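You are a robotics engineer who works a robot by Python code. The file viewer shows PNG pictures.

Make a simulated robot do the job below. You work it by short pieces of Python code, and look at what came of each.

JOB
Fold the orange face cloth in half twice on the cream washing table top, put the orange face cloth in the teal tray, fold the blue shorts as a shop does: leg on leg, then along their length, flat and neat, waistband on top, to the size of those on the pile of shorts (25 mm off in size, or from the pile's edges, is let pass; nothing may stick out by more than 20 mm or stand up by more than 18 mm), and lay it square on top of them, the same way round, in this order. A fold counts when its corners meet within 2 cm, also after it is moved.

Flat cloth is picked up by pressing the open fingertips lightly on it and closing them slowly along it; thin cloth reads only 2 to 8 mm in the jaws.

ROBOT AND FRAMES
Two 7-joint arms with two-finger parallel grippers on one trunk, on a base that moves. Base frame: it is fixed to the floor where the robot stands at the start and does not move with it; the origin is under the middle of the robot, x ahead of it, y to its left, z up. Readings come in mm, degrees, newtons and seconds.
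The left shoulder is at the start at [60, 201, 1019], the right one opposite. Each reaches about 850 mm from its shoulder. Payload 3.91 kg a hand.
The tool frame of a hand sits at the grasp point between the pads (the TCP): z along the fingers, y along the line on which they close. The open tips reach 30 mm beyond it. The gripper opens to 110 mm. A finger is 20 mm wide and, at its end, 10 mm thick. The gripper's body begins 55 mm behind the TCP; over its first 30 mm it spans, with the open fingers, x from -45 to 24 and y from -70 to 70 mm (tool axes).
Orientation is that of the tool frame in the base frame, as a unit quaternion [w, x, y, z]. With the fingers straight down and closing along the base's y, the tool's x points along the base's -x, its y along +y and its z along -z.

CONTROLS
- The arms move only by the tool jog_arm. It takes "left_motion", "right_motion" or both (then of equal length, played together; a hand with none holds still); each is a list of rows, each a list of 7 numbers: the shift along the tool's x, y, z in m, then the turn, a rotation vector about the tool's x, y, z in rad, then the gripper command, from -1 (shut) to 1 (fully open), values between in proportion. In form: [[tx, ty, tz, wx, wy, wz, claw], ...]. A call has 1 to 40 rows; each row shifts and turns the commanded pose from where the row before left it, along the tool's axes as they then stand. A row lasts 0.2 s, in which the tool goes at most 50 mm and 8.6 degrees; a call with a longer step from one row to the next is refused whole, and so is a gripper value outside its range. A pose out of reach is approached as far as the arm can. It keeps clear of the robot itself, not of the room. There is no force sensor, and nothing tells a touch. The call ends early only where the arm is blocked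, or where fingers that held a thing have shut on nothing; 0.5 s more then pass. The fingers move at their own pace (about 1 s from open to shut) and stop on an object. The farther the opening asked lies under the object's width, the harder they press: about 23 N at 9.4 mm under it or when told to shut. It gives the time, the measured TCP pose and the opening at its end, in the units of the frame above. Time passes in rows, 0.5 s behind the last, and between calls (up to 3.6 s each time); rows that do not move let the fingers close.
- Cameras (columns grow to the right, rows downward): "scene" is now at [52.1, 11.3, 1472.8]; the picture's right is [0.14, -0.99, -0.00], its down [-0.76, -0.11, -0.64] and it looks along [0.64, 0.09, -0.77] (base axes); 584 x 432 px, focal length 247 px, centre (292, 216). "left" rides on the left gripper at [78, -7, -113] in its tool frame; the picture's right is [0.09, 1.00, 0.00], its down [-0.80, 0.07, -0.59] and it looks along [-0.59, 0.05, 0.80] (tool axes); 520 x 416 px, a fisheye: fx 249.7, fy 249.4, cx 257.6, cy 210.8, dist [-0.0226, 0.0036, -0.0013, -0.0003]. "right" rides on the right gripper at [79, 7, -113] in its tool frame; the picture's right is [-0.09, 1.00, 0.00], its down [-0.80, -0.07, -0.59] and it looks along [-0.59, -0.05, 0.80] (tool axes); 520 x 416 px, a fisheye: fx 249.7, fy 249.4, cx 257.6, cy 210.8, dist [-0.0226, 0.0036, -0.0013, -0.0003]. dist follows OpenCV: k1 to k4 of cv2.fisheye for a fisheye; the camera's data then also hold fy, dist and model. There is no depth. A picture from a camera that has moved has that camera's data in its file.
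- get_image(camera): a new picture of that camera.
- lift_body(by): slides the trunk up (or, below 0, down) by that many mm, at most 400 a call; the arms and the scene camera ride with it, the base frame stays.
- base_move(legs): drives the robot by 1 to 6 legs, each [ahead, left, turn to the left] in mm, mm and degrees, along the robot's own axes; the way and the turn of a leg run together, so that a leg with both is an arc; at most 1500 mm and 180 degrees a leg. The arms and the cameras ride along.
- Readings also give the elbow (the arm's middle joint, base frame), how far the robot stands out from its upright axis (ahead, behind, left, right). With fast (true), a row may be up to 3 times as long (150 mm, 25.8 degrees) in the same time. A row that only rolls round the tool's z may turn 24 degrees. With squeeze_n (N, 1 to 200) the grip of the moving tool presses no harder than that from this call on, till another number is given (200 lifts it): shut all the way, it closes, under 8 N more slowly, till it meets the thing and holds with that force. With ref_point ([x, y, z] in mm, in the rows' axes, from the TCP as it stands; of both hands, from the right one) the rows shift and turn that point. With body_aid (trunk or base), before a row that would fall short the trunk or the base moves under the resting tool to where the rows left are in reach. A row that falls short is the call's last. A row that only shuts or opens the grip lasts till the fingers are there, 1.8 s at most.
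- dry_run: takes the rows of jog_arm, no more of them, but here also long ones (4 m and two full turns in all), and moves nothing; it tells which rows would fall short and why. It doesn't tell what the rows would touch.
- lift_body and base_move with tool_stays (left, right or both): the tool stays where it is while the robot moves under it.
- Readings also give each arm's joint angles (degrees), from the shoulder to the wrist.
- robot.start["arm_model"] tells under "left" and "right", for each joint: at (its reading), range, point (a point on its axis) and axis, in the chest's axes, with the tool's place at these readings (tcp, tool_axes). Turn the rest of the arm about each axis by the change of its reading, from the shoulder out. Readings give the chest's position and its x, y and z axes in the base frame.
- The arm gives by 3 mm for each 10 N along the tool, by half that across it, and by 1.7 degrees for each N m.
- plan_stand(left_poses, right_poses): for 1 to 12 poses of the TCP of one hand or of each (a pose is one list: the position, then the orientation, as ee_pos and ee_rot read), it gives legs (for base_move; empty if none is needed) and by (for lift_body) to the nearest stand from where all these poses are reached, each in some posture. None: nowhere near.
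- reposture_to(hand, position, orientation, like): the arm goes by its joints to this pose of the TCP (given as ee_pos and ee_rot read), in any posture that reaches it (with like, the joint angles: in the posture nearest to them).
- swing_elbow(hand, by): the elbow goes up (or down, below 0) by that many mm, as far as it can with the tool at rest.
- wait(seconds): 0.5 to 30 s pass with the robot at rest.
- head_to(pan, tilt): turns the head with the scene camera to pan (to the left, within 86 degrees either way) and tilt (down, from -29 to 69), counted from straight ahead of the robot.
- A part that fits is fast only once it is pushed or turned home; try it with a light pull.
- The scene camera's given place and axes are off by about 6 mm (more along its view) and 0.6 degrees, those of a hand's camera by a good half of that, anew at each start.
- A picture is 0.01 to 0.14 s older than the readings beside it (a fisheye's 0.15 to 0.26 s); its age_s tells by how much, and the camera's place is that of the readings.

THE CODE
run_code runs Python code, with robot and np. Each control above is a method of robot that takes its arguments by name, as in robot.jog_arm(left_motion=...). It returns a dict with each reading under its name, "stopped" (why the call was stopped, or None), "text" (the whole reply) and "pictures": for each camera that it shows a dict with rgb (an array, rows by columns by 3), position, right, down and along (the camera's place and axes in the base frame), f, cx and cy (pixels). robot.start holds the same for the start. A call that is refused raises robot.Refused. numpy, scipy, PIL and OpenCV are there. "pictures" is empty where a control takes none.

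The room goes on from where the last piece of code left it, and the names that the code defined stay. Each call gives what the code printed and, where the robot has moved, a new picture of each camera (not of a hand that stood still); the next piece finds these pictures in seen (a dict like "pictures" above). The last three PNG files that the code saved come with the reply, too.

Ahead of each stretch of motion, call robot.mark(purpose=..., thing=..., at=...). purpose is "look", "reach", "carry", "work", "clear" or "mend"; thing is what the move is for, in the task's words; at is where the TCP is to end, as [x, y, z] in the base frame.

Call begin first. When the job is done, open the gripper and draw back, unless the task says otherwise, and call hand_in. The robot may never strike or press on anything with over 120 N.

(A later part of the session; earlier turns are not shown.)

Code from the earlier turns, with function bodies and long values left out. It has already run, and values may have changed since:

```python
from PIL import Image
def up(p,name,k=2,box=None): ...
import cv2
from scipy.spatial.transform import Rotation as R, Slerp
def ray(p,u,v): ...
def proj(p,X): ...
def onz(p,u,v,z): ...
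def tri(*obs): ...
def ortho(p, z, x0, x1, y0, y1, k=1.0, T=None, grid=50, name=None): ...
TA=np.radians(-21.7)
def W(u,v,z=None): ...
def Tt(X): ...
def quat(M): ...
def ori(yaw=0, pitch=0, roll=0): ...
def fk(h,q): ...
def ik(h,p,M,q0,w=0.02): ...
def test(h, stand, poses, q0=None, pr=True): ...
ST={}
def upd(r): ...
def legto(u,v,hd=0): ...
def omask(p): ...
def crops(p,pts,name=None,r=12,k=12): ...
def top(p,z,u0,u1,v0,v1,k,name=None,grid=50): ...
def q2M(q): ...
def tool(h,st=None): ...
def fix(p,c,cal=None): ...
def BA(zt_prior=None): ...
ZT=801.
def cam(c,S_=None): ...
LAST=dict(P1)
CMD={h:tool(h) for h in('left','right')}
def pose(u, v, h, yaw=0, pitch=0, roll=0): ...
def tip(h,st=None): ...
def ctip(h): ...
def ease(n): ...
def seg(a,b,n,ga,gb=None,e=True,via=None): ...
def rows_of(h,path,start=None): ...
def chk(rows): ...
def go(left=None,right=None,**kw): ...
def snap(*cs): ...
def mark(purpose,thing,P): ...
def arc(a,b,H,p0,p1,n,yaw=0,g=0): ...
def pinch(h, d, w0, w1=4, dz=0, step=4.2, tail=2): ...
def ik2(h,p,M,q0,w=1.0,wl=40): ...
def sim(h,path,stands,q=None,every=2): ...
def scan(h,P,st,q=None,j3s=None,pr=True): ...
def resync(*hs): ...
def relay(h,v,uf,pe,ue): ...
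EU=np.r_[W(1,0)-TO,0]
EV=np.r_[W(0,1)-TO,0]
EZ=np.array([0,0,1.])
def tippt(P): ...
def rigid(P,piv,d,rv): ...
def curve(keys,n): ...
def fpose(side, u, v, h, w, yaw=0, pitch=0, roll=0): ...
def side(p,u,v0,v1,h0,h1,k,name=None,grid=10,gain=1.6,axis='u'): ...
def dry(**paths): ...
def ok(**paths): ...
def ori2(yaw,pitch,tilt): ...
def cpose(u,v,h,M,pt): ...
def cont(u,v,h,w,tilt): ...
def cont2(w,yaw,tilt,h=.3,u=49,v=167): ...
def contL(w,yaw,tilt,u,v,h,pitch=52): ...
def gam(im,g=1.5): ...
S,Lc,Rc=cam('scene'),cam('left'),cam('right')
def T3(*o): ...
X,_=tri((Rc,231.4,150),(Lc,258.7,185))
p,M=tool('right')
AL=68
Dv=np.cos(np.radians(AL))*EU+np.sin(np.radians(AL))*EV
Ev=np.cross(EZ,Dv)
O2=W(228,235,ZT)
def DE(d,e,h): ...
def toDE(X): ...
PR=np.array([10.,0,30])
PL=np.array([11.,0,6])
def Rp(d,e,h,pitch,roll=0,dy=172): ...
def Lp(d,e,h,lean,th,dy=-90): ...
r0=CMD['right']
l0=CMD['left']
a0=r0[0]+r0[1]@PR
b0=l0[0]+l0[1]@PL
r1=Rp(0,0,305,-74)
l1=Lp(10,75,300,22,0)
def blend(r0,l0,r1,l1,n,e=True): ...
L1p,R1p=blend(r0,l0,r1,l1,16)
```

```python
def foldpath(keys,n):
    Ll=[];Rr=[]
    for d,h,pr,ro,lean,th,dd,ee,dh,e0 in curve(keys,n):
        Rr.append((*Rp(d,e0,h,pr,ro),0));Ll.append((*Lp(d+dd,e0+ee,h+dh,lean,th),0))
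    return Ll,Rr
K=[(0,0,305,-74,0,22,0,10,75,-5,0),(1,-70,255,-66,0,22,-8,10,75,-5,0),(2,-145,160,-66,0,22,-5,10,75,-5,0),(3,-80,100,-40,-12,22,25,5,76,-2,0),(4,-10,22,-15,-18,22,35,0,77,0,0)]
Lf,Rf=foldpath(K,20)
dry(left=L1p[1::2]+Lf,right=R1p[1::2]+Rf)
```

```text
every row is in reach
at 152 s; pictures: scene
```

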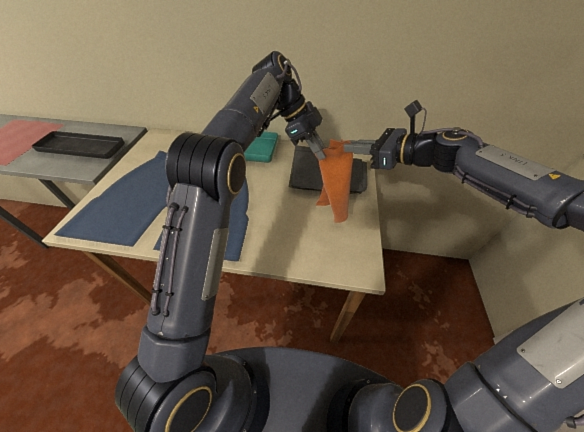

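```python
mark('mend','orange face cloth',l1)
go(left=L1p,right=R1p)
snap()
up(gam(LAST['scene']['rgb'],1.3),'s.png',4,(200,80,440,280));up(gam(LAST['left']['rgb'],1.3),'l.png',2);up(gam(LAST['right']['rgb'],1.3),'r.png',2)
```

```text
left t 155.6 tip [179.4 264.9 278.2] cmd [180.  265.2 278.3] rot err 0.2 w 7.2 q [ -69.   51.  -83.   78. -138.  -71.  148.] chest z 1018.7
right t 155.6 tip [227.2 231.8 286.6] cmd [226.6 232.6 286.3] rot err 0.2 w 6.2 q [  20.   35.   43.   94. -135.  -21.  -96.] chest z 1018.7
at 156 s; pictures: scene, right, left, s.png, l.png, r.png
```

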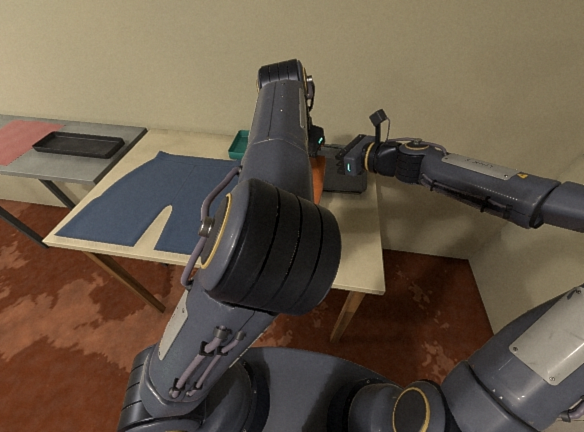

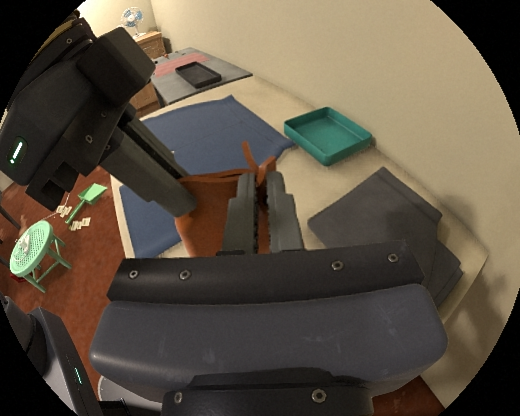

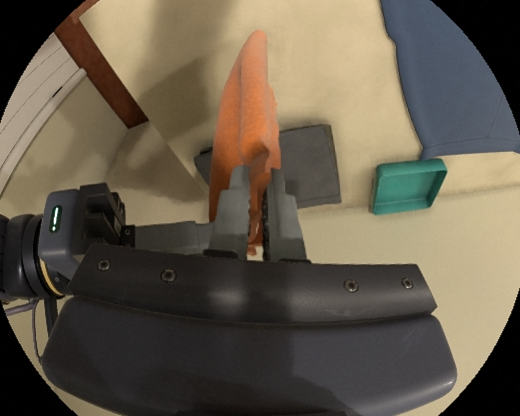

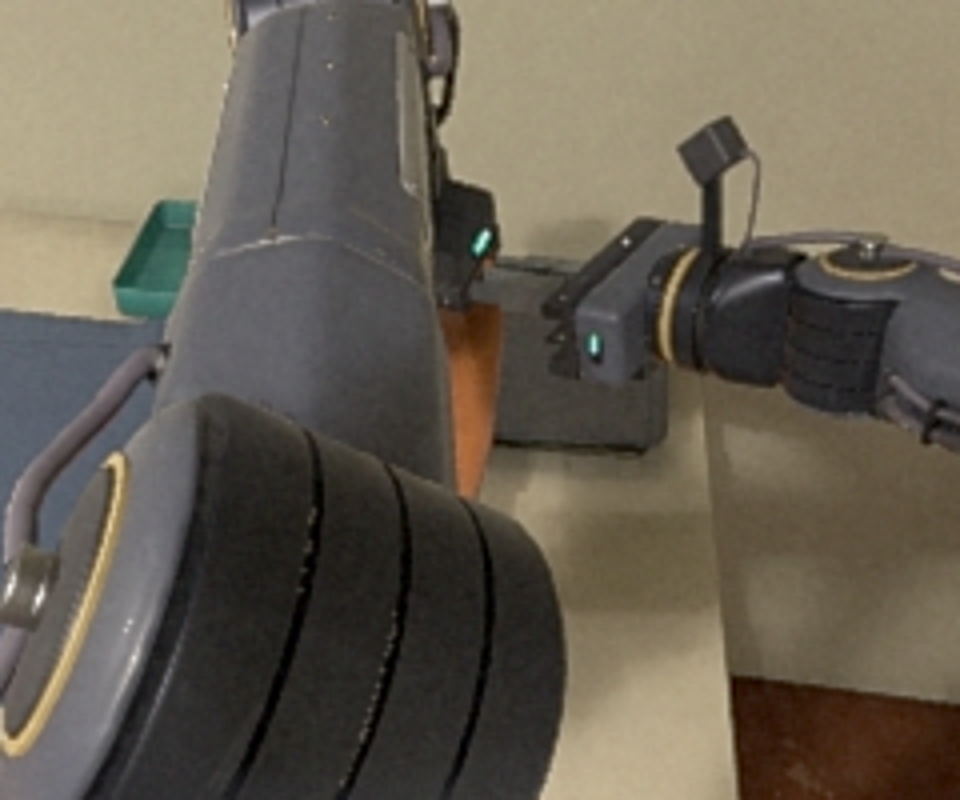

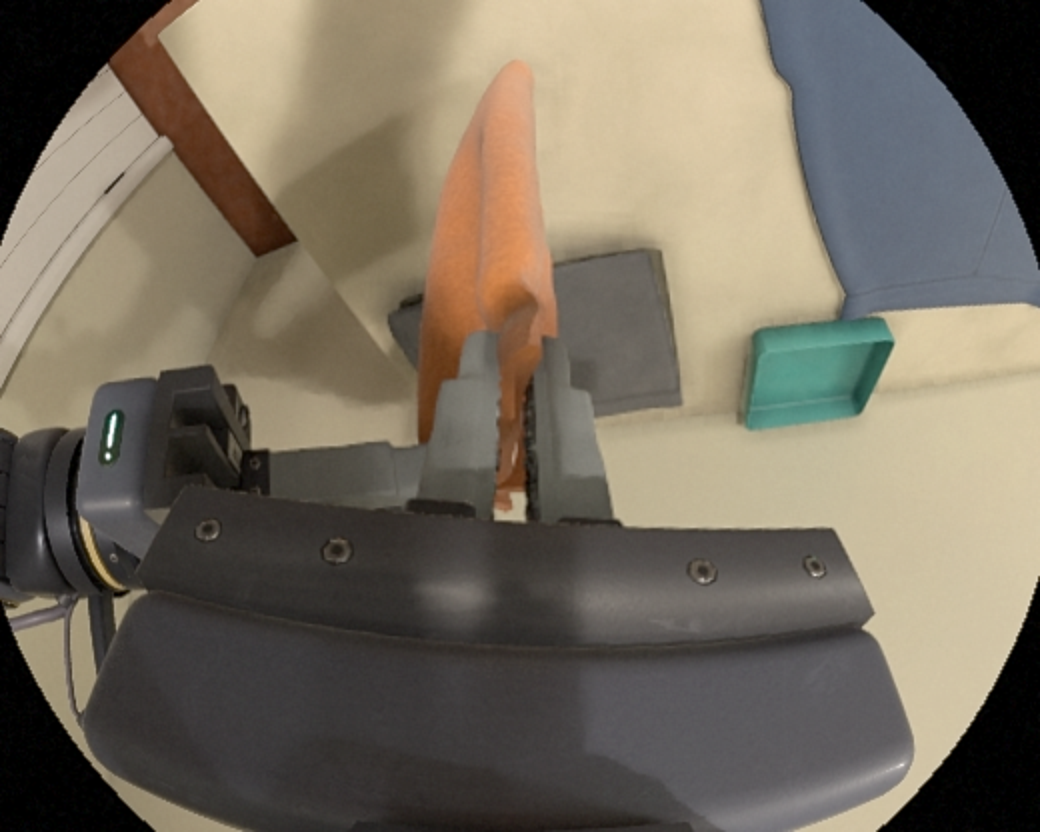

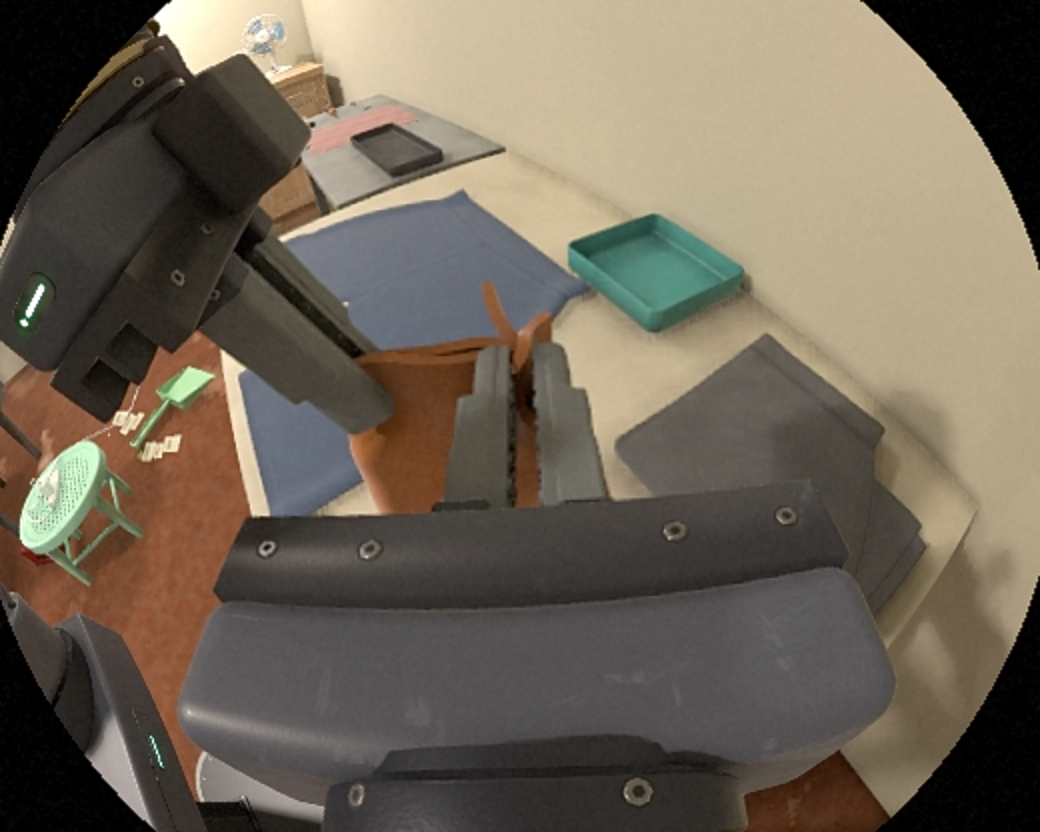

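```python
up(gam(LAST['left']['rgb'],1.1),'l.png',5,(195,15,305,230));up(gam(LAST['right']['rgb'],1.5),'r.png',6,(160,120,320,265))
Lc=cam('left');Rc=cam('right')
print(toDE(Lc['position']),toDE(Rc['position']))
for h in (10,20,30): print(h,toDE(onz(Lc,258.5,31,ZT+h)))
for x in[(0,-50,20),(20,-50,20),(40,-50,20),(0,-50,150),(30,-50,150)]: print(x,proj(Lc,DE(*x)).round())
print(toDE(onz(Rc,244,143,ZT+314)),toDE(onz(Rc,274,158,ZT+308)))
```

```text
[  3.6 175.9 375.7] [-117.1   12.3  416.3]
10 [-0.4 63.5 10. ]
20 [-0.3 66.6 20. ]
30 [-0.2 69.6 30. ]
(0, -50, 20) [253.  96.]
(20, -50, 20) [265.  97.]
(40, -50, 20) [277.  98.]
(0, -50, 150) [248. 150.]
(30, -50, 150) [271. 152.]
[ 22.8   7.  314. ] [  8.6 -10.7 308. ]
at 156 s; pictures: l.png, r.png
```

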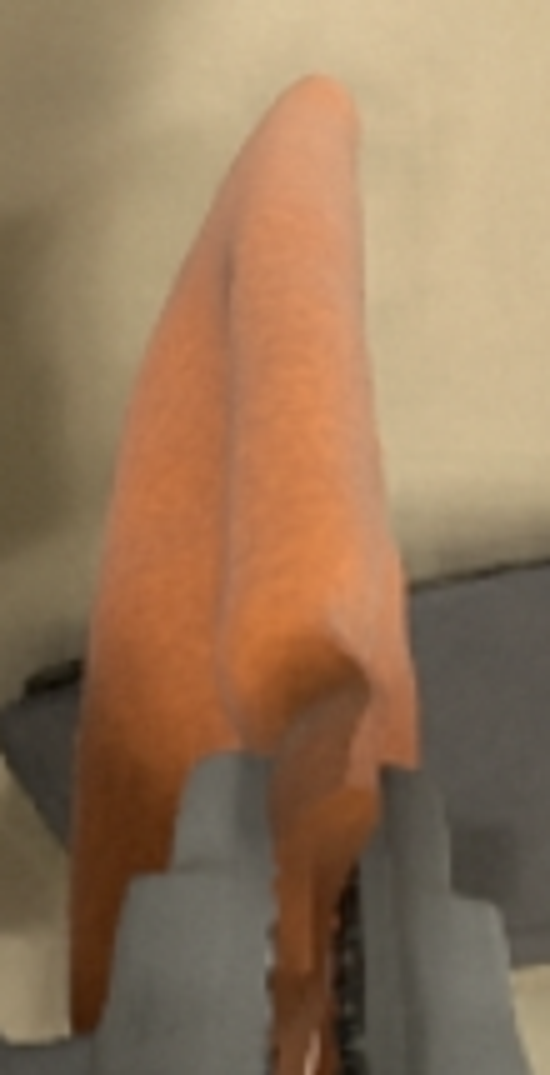

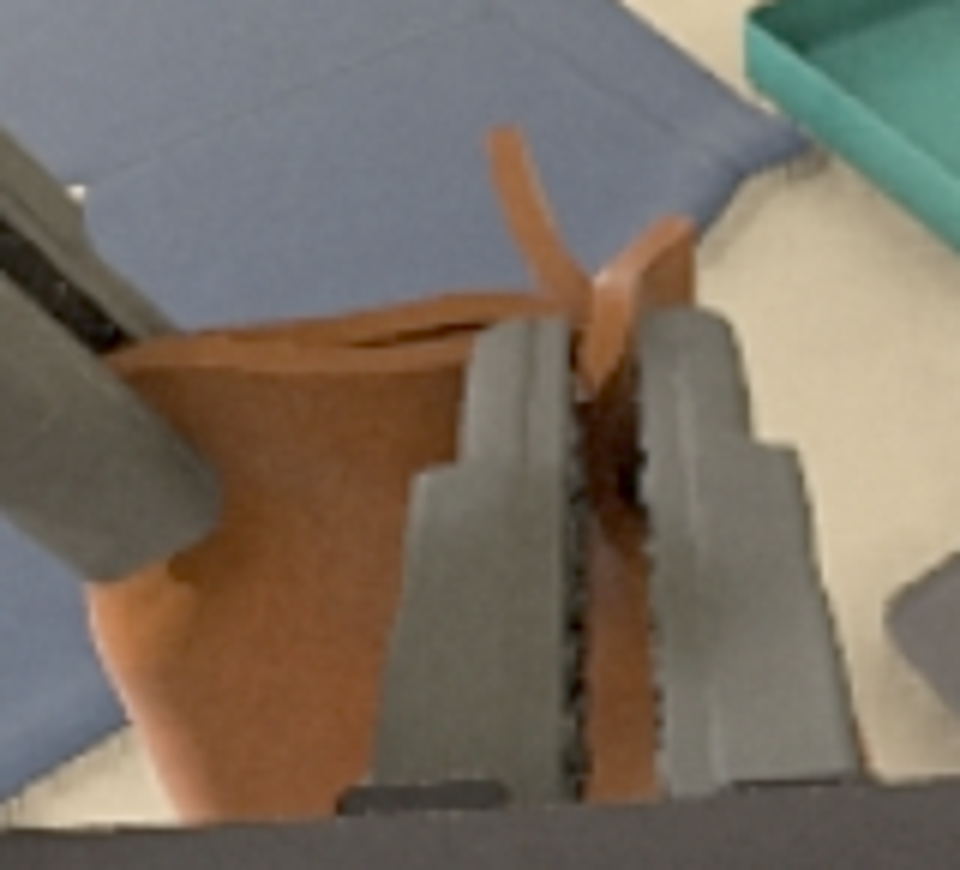

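```python
K=[(0,0,305,-74,0,22,0,10,75,-5,0),(1,-28,284,-72,0,22,-4,10,75,-5,0),(2,-68,257,-68,0,22,-8,10,75,-5,0),(3,-112,214,-66,0,22,-8,10,75,-5,0),(4,-146,165,-66,0,22,-4,10,75,-5,0),(4.6,-150,150,-64,0,22,0,10,75,-5,0)]
Lf,Rf=foldpath(K,18)
mark('work','orange face cloth',Rf[-1][0])
go(left=Lf,right=Rf)
snap()
up(gam(LAST['scene']['rgb'],1.3),'s.png',4,(200,100,440,300));up(gam(LAST['left']['rgb'],1.2),'l.png',2);up(gam(LAST['right']['rgb'],1.3),'r.png',2)
```

```text
left t 161.3 tip [123.7 125.  123.4] cmd [123.8 126.1 123.3] rot err 0.3 w 7.2 q [ -81.   71.  -75.   92. -120.  -54.  153.] chest z 1018.9
right t 161.3 tip [169.5  92.  133. ] cmd [169.6  92.1 132.5] rot err 0.4 w 6.2 q [  45.   37.   42.  108. -137.  -28. -116.] chest z 1018.9
at 161 s; pictures: scene, right, left, s.png, l.png, r.png
```

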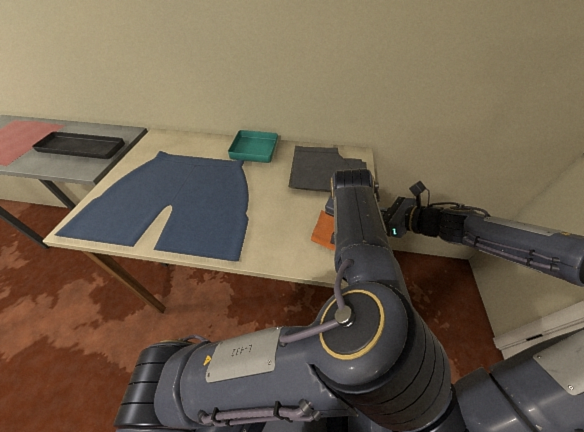

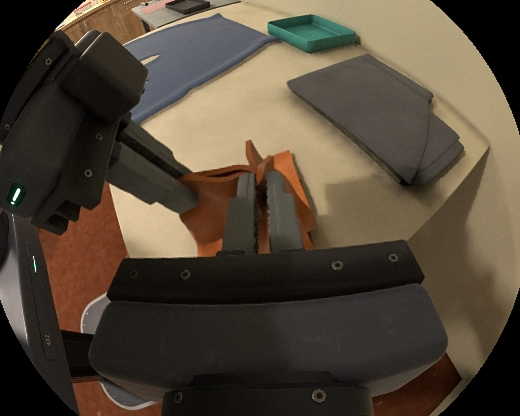

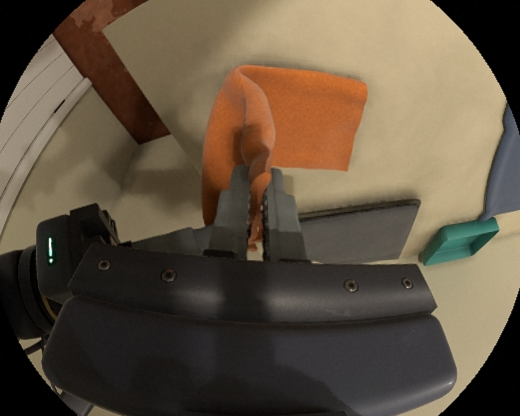

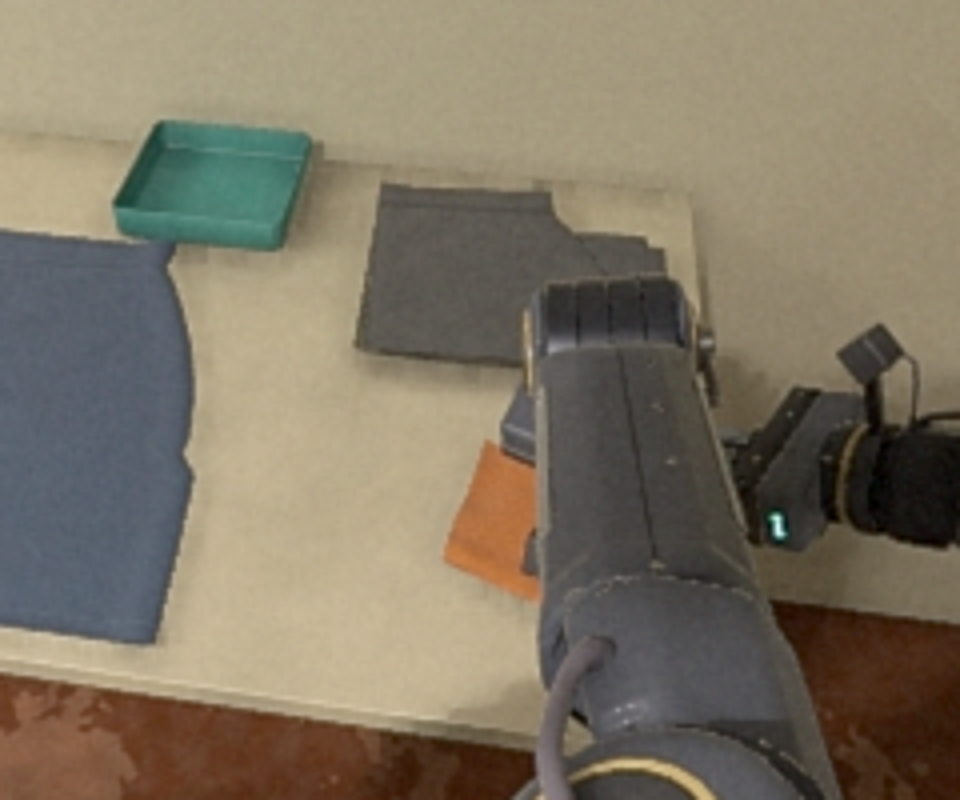

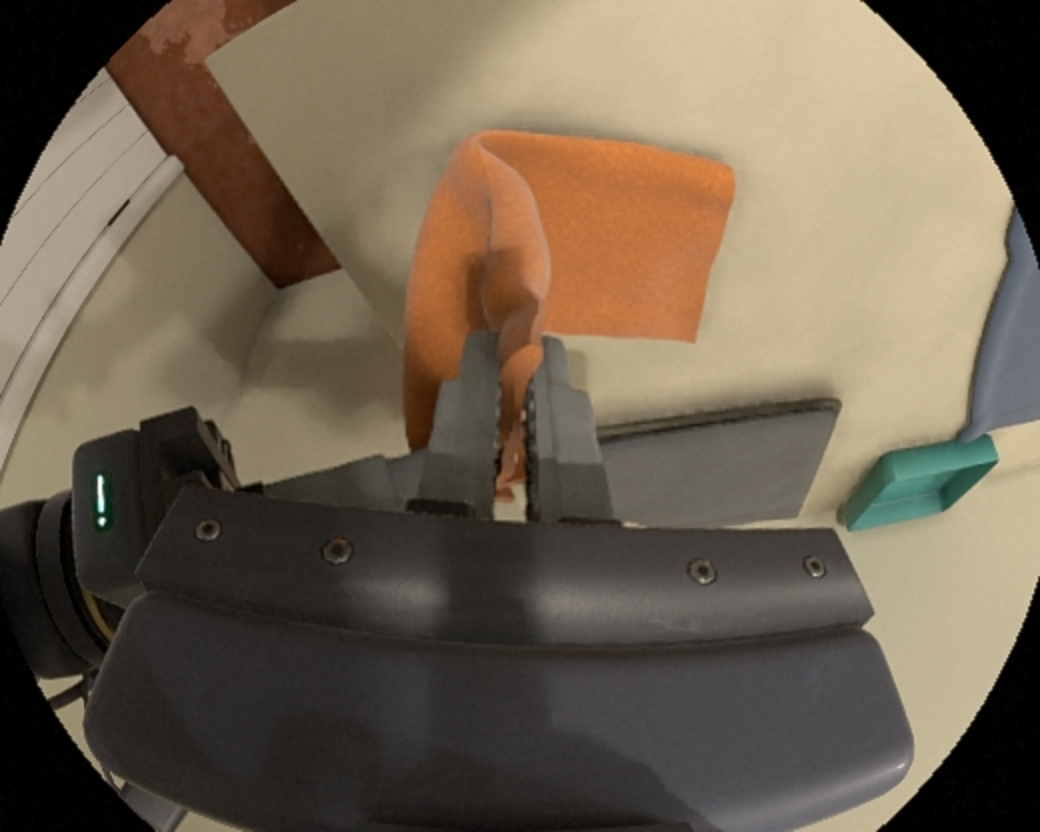

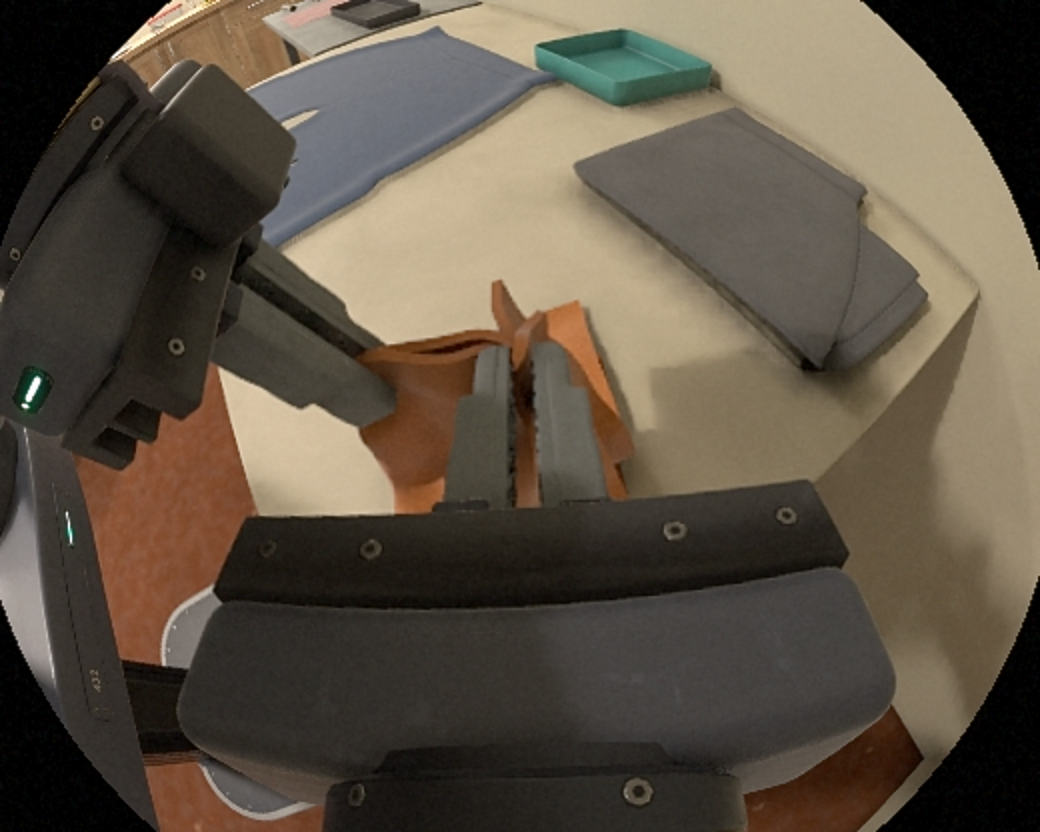

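```python
P7=dict(LAST)
S,Lc,Rc=cam('scene'),cam('left'),cam('right')
def TD(*o):
    X,e=tri(*o); return toDE(X),e
print('L2',TD((Lc,347.5,170.5),(Rc,289,150.5),(S,321.8,210.3)))
print('tube end',TD((Lc,366,83),(S,311.3,239)))
up(gam(Rc['rgb'],1.4),'r.png',8,(230,130,335,260));up(gam(Lc['rgb'],1.0),'l.png',6,(225,55,385,185))
def topDE(p,h,d0,d1,e0,e1,k,name=None,grid=20,gain=1.2):
    # picture: D to the right, E up?  (seen from above, right-handed)
    Wd=int((d1-d0)*k);H=int((e1-e0)*k)
    ds=d0+(np.arange(Wd)+.5)/k;es=e1-(np.arange(H)+.5)/k
    Ee,Dd=np.meshgrid(es,ds,indexing='ij');Q=O2+Dd[...,None]*Dv+Ee[...,None]*Ev+h*EZ
    uv=proj(p,Q).astype('float32')-.5
    im=gam(cv2.remap(np.ascontiguousarray(p['rgb']).astype('uint8'),uv[...,0],uv[...,1],cv2.INTER_CUBIC),gain);ov=im.copy()
    for e in np.arange(np.ceil(e0/grid)*grid,e1,grid): r=int((e1-e)*k);cv2.line(ov,(0,r),(Wd,r),(255,255,255),1)
    for d in np.arange(np.ceil(d0/grid)*grid,d1,grid): c=int((d-d0)*k);cv2.line(ov,(c,0),(c,H),(255,255,255),1)
    im=cv2.addWeighted(im,.8,ov,.2,0)
    for e in np.arange(np.ceil(e0/grid)*grid,e1,grid): cv2.putText(im,str(int(e)),(2,int((e1-e)*k)-2),0,.4,(0,0,255),1)
    for d in np.arange(np.ceil(d0/grid)*grid,d1,grid): cv2.putText(im,str(int(d)),(int((d-d0)*k)+2,12),0,.4,(0,0,255),1)
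    if name: Image.fromarray(im).save(name)
    return im
Image.fromarray(np.hstack([topDE(c,5,-190,20,-110,110,3) for c in(Lc,Rc)])).save('t.png')
```

```text
L2 (array([-15.8, -55.9,   8.7]), [1.4, 1.3, 1.3])
tube end (array([-44.5,  78.5,  15.1]), [1.4, 1.4])
at 161 s; pictures: r.png, l.png, t.png
```

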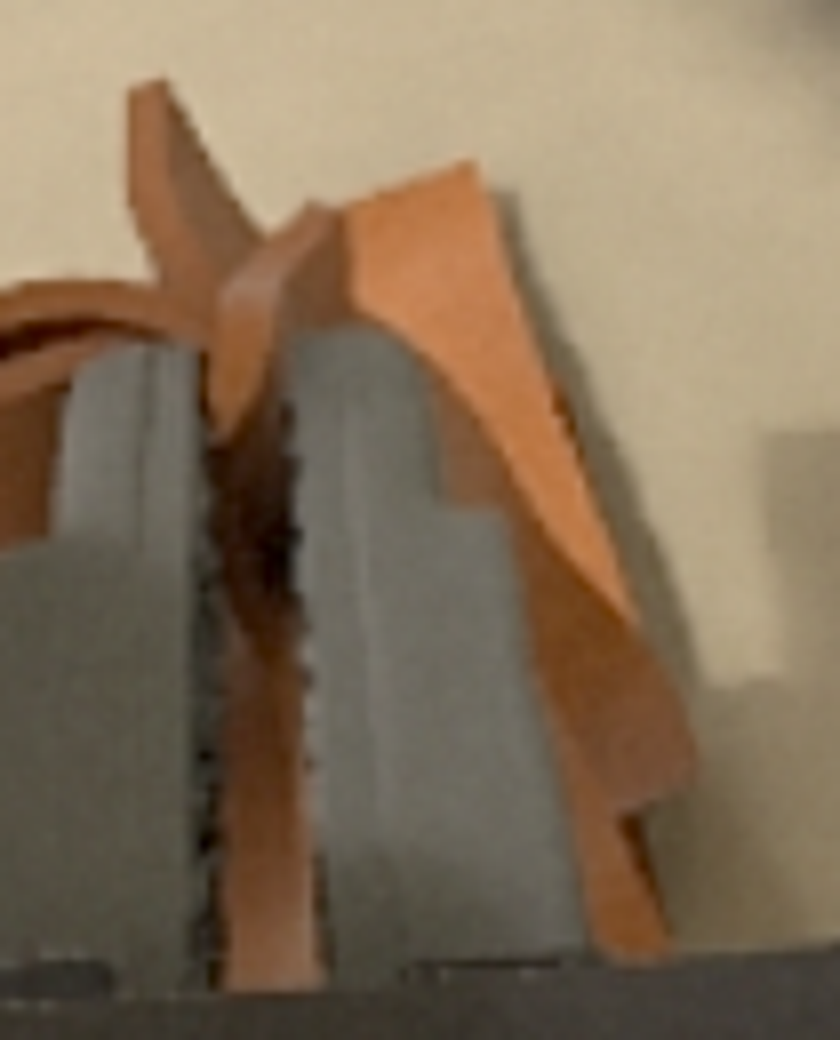

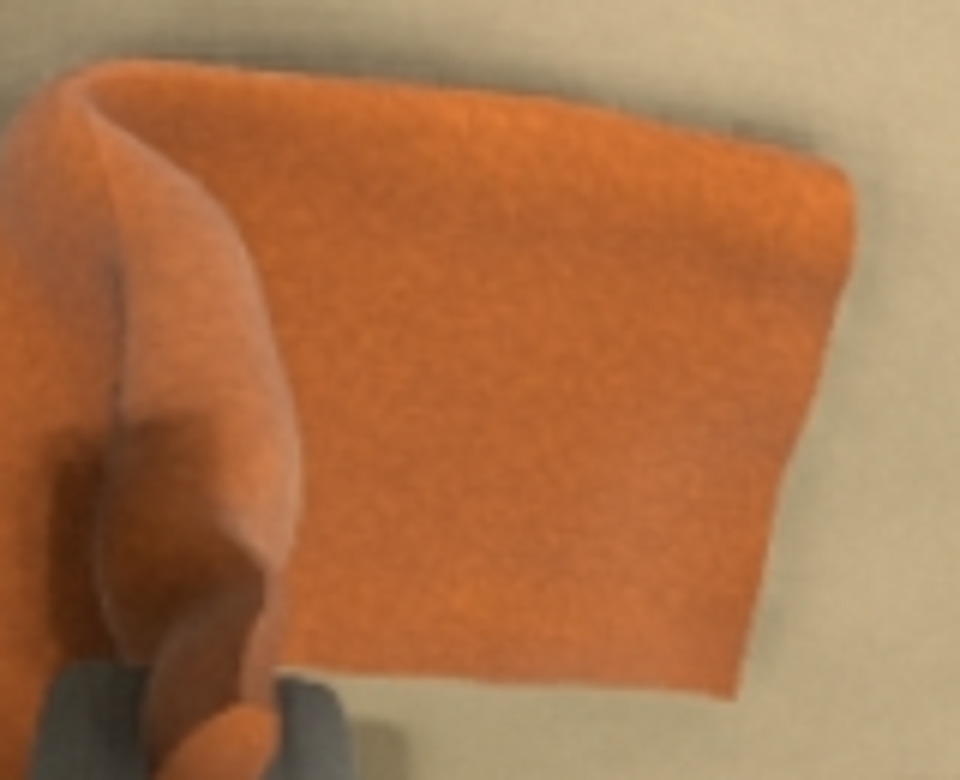

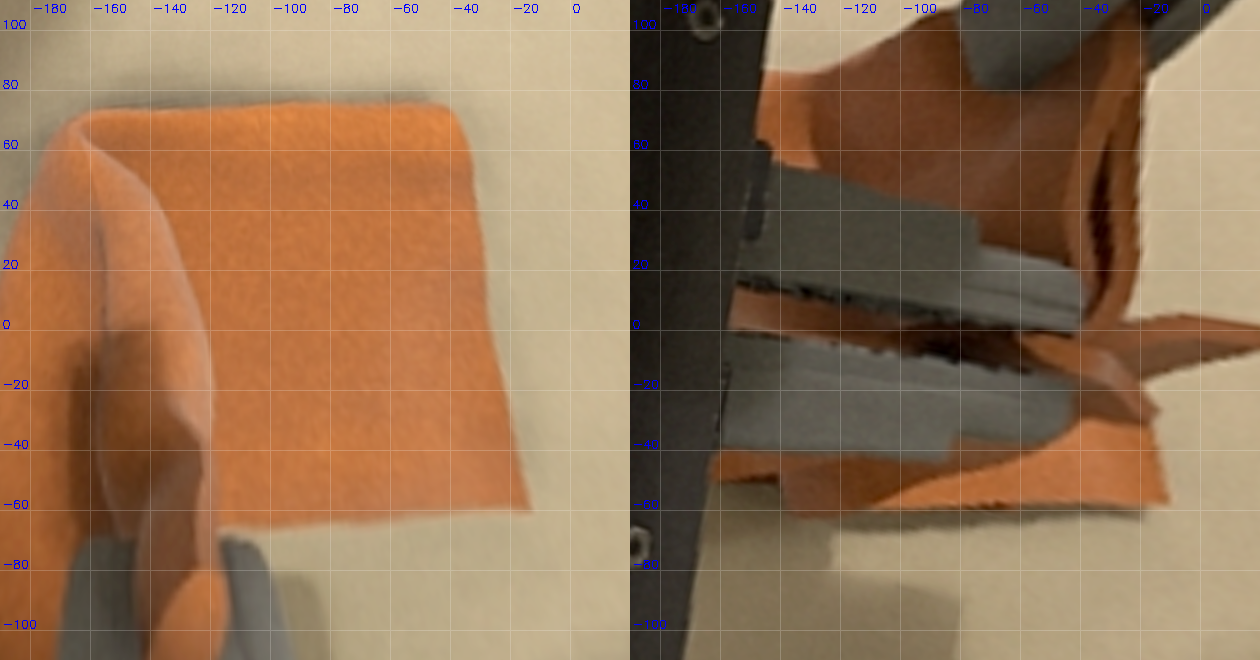

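```python
def enh(im,s=3):
    a=cv2.GaussianBlur(im.astype('float32'),(0,0),s);m=(a[...,0]>1.5*a[...,2])&(a[...,0]>1.3*a[...,1])
    o=np.zeros_like(a)
    for c in range(3):
        lo,hi=np.percentile(a[...,c][m],[8,97]);o[...,c]=(a[...,c]-lo)/(hi-lo)*200+30
    return np.clip(o,0,255).astype('uint8')
a=topDE(Lc,5,-130,0,-75,90,5,grid=1000,gain=1);e=enh(a,6)
b=topDE(cam('scene'),5,-130,0,-75,90,5,grid=1000,gain=1)
Image.fromarray(np.hstack([e,enh(b,4)])).save('t.png')
up(gam(Rc['rgb'],1.8),'r.png',12,(275,140,335,250))
for q in[(300,178.5),(302,185),(316.5,226),(308,232),(313,248)]: print(q,[toDE(onz(Rc,*q,ZT+h)) for h in(2,30,60)])
print(toDE(Rc['position']),toDE(Lc['position']))
```

```text
(300, 178.5) [array([-61.2, -60.3,   2. ]), array([-79.9, -53.2,  30. ]), array([-99.9, -45.6,  60. ])]
(302, 185) [array([-72.1, -60.1,   2. ]), array([-89.7, -53. ,  30. ]), array([-108.5,  -45.5,   60. ])]
(316.5, 226) [array([-134. ,  -62.1,    2. ]), array([-145.3,  -54.8,   30. ]), array([-157.5,  -47. ,   60. ])]
(308, 232) [array([-139.3,  -49.7,    2. ]), array([-150.1,  -43.7,   30. ]), array([-161.7,  -37.2,   60. ])]
(313, 248) [array([-160.5,  -50.3,    2. ]), array([-169.2,  -44.2,   30. ]), array([-178.5,  -37.7,   60. ])]
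[-246.4    9.9  279.6] [-147.6  175.1  221.2]
at 161 s; pictures: t.png, r.png
```

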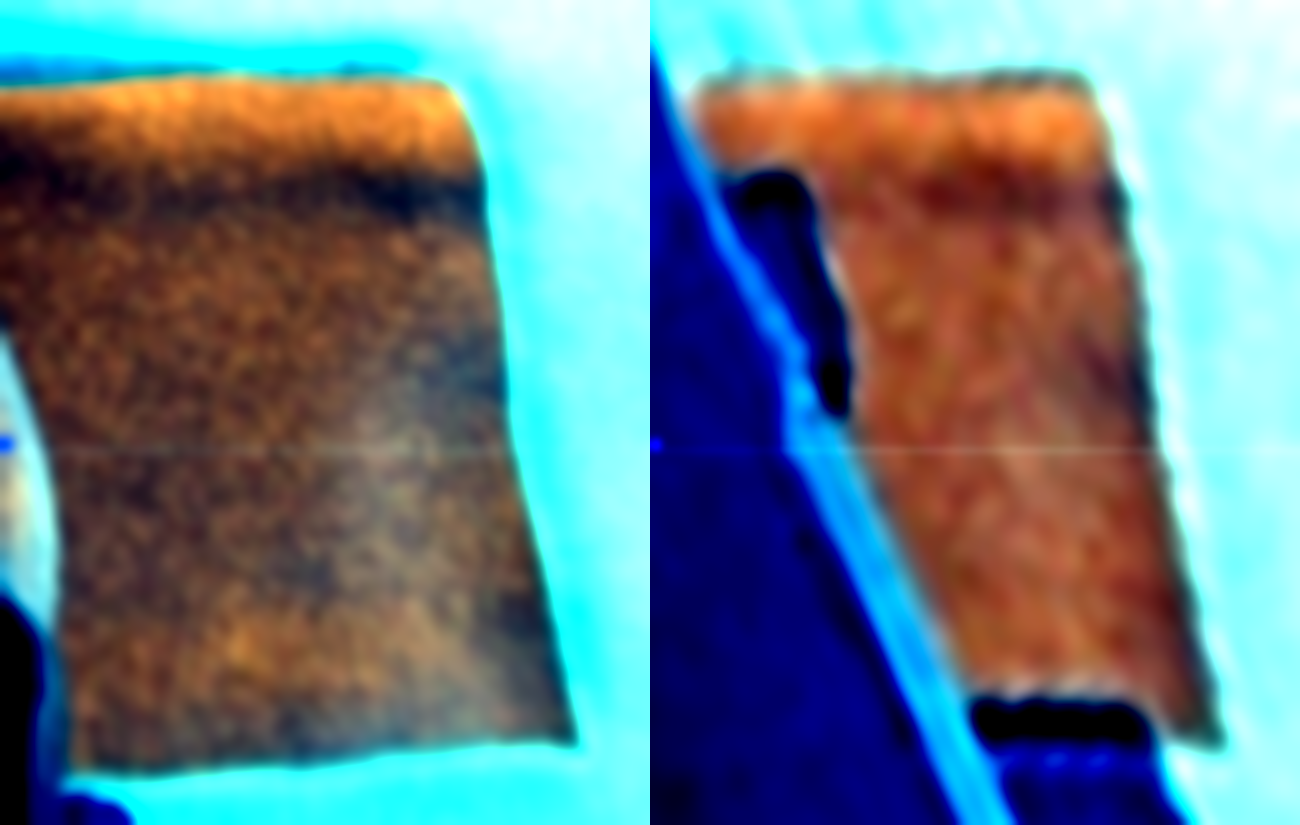

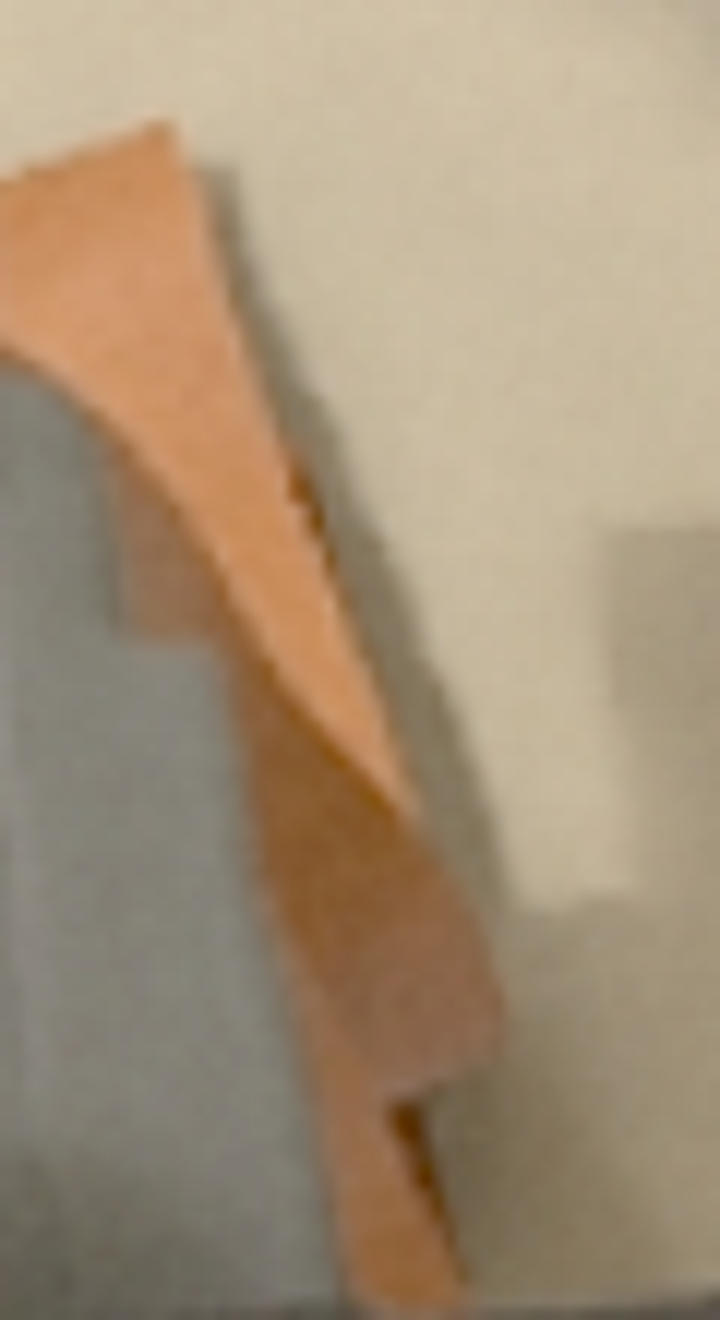

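```python
K=[(0,-150,150,-64,0,22,0,10,75,-5,0),(1,-85,225,-72,0,22,0,10,75,-5,0),(2,0,295,-80,0,22,0,10,75,-4,-12),(3,80,308,-86,0,22,0,9,76,-3,-45),
   (3.7,100,290,-90,0,22,-2,9,76,-2,-52),(4.5,78,266,-94,0,22,-6,9,76,0,-25),(5.3,35,254,-98,0,22,-10,9,76,1,-4),(6.3,-30,248,-100,0,22,-12,9,76,1,0)]
Lf,Rf=foldpath(K,32)
print(chk(rows_of('left',Lf)),chk(rows_of('right',Rf)))
K2=[K[-1],(7.3,-95,205,-100,0,22,-12,9,76,1,0),(8.3,-150,160,-95,0,22,-10,9,76,0,0)]
Lg,Rg=foldpath(K2,8)
dry(left=Lf+Lg,right=Rf+Rg)
st=(-368,213,1018.9)
q=sim('right',(Rf+Rg),[st]*40,every=4)
```

```text
(32, np.float64(24.0), np.float64(1.1)) (32, np.float64(23.3), np.float64(1.6))
every row is in reach
right 0 e 0.0 [  39.   35.   36.  106. -129.  -30. -120.] el [ 210. -412.  218.]
right 4 e 0.0 [  30.   33.   34.  104. -117.  -31. -122.] el [ 220. -384.  234.]
right 8 e 0.0 [  21.   36.   36.   96. -113.  -27. -120.] el [ 245. -362.  232.]
right 12 e 0.0 [  13.   46.   37.   84. -111.  -24. -122.] el [ 296. -332.  202.]
right 16 e 0.0 [  10.   56.   40.   75. -110.  -23. -127.] el [ 333. -312.  163.]
right 20 e 0.0 [  20.   68.   59.   79. -118.  -14. -136.] el [ 352. -348.   83.]
right 24 e 0.0 [  33.   80.   75.   90. -131.   -6. -140.] el [ 339. -390.   -6.]
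right 28 e 0.0 [  42.   82.   78.   98. -133.   -7. -141.] el [ 309. -426.  -33.]
right 32 e 0.0 [  51.   79.   75.  103. -133.  -14. -141.] el [ 269. -465.  -26.]
right 36 e 0.0 [  60.   76.   69.  105. -133.  -25. -143.] el [ 223. -496.  -18.]
right 39 e 0.0 [  64.   69.   62.  106. -133.  -31. -142.] el [ 199. -509.   17.]
at 161 s; pictures: scene
```

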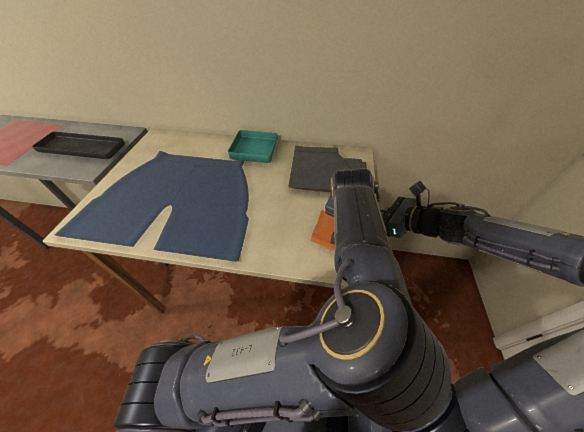

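```python
S=cam('scene');w=[Tt(onz(S,*q,0)).round() for q in[(470,259),(495,330)]];print(w)
assert max(x[1] for x in w)<-420
mark('mend','orange face cloth',Rf[-1][0])
go(left=Lf,right=Rf)
snap()
up(gam(LAST['scene']['rgb'],1.3),'s.png',4,(200,100,440,300));up(gam(LAST['left']['rgb'],1.1),'l.png',4,(170,20,400,230));up(gam(LAST['right']['rgb'],1.3),'r.png',2)
```

```text
[array([ 701., -856.,   -0.]), array([ 242., -852.,    0.])]
left t 168.3 tip [168.7 239.7 227.9] cmd [168.9 240.3 227.8] rot err 0.1 w 7.2 q [ -77.   64.  -89.   86. -134.  -63.  147.] chest z 1018.3
right t 168.3 tip [217.5 208.7 228.5] cmd [217.6 208.7 228.8] rot err 0.3 w 5.0 q [  48.   80.   78.  103. -134.   -9. -140.] chest z 1018.3
at 169 s; pictures: scene, right, left, s.png, l.png, r.png
```

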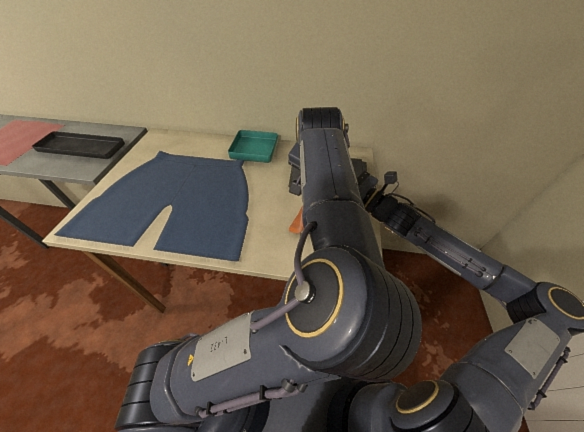

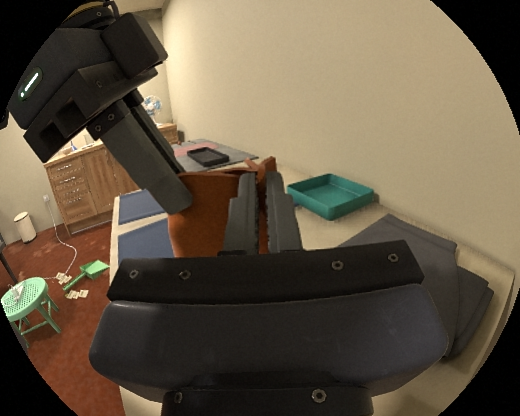

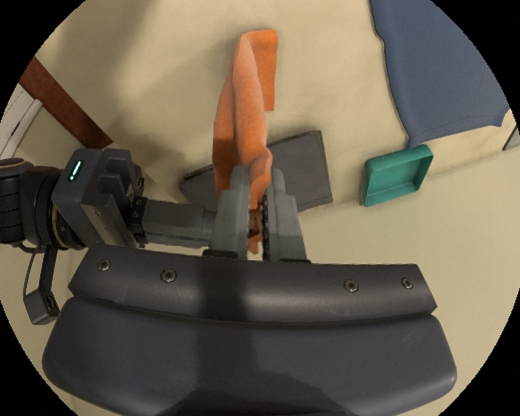

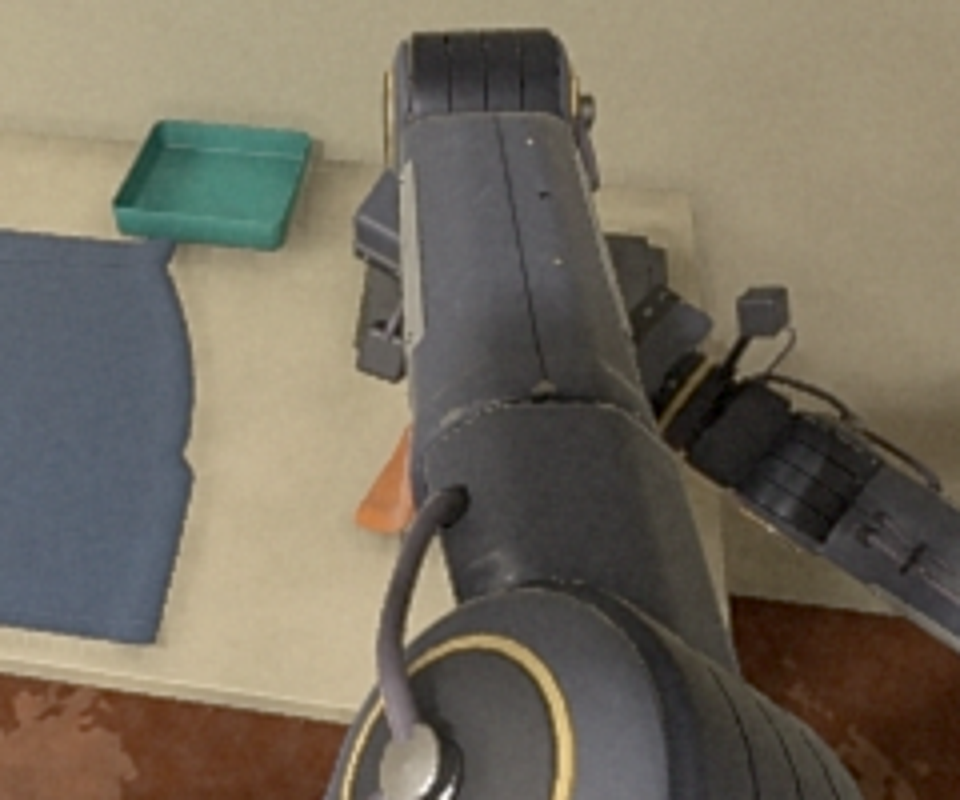

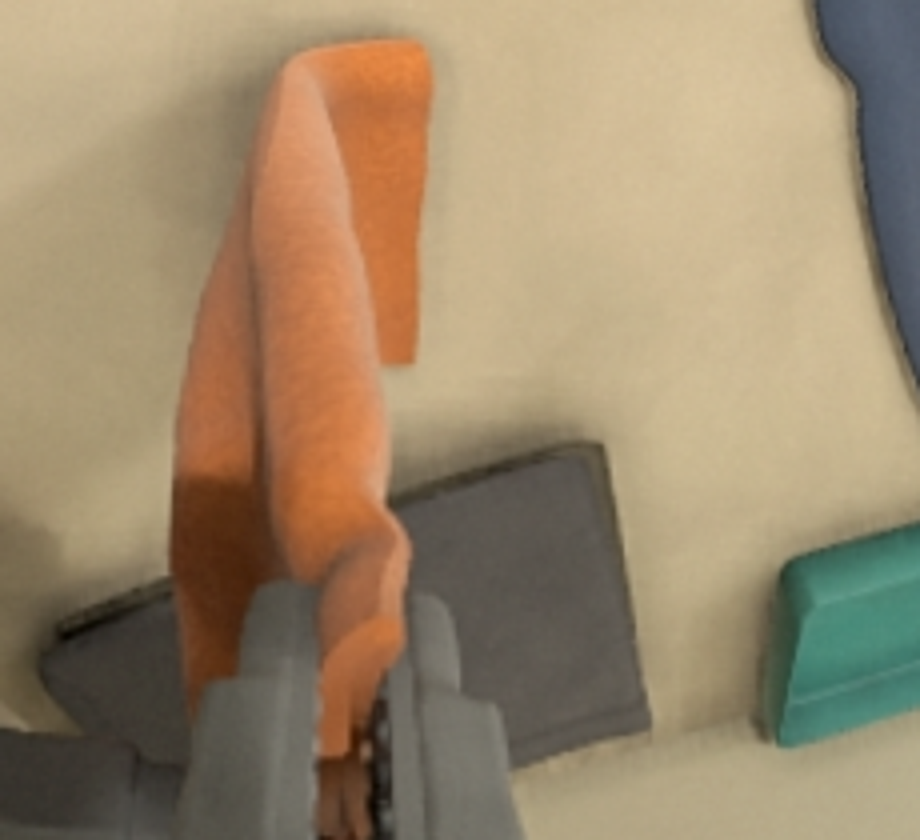

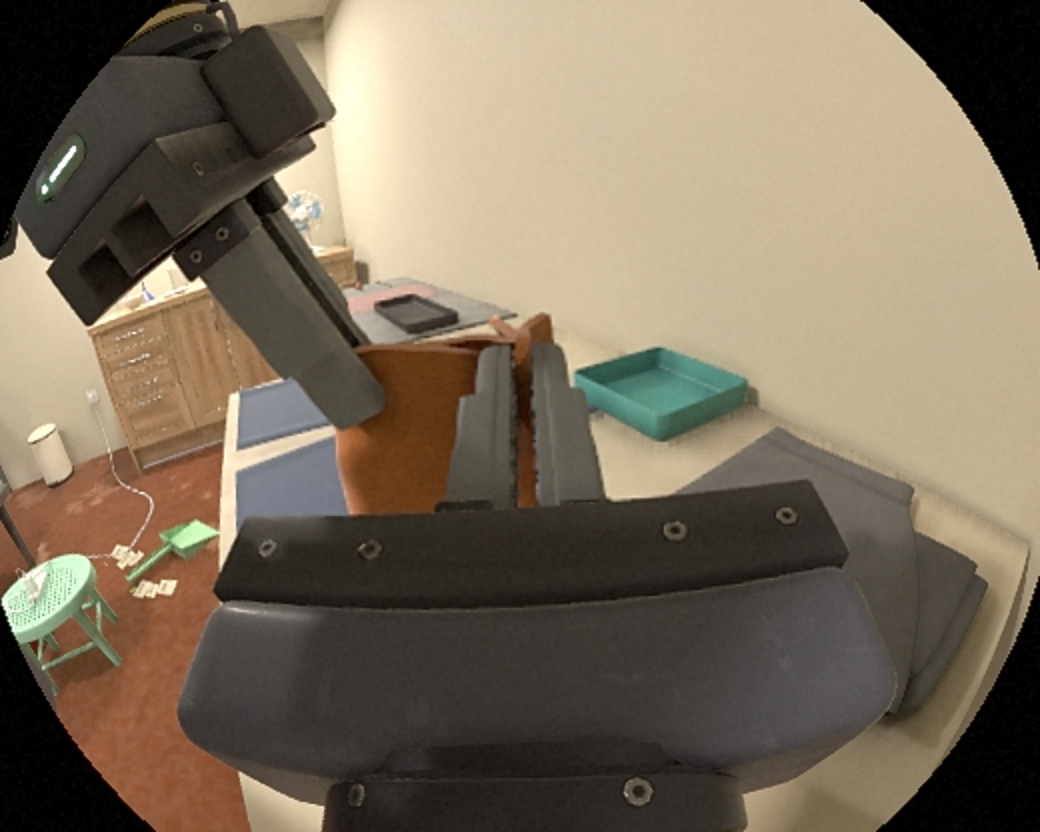

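```python
S,Lc,Rc=cam('scene'),cam('left'),cam('right')
up(gam(Rc['rgb'],1.6),'r.png',8,(170,135,300,260))
topDE(Lc,5,-70,90,-90,110,4,'t.png')
print('L2',toDE(onz(Lc,170+416/4,20+364/4,ZT+5)),'tube',toDE(onz(Lc,170+430/4,20+50/4,ZT+12)))
up(gam(Lc['rgb'],1.5),'l.png',9,(225,165,295,265))
```

```text
L2 [ 57.3 -59.4   5. ] tube [43.  78.1 12. ]
at 169 s; pictures: r.png, t.png, l.png
```

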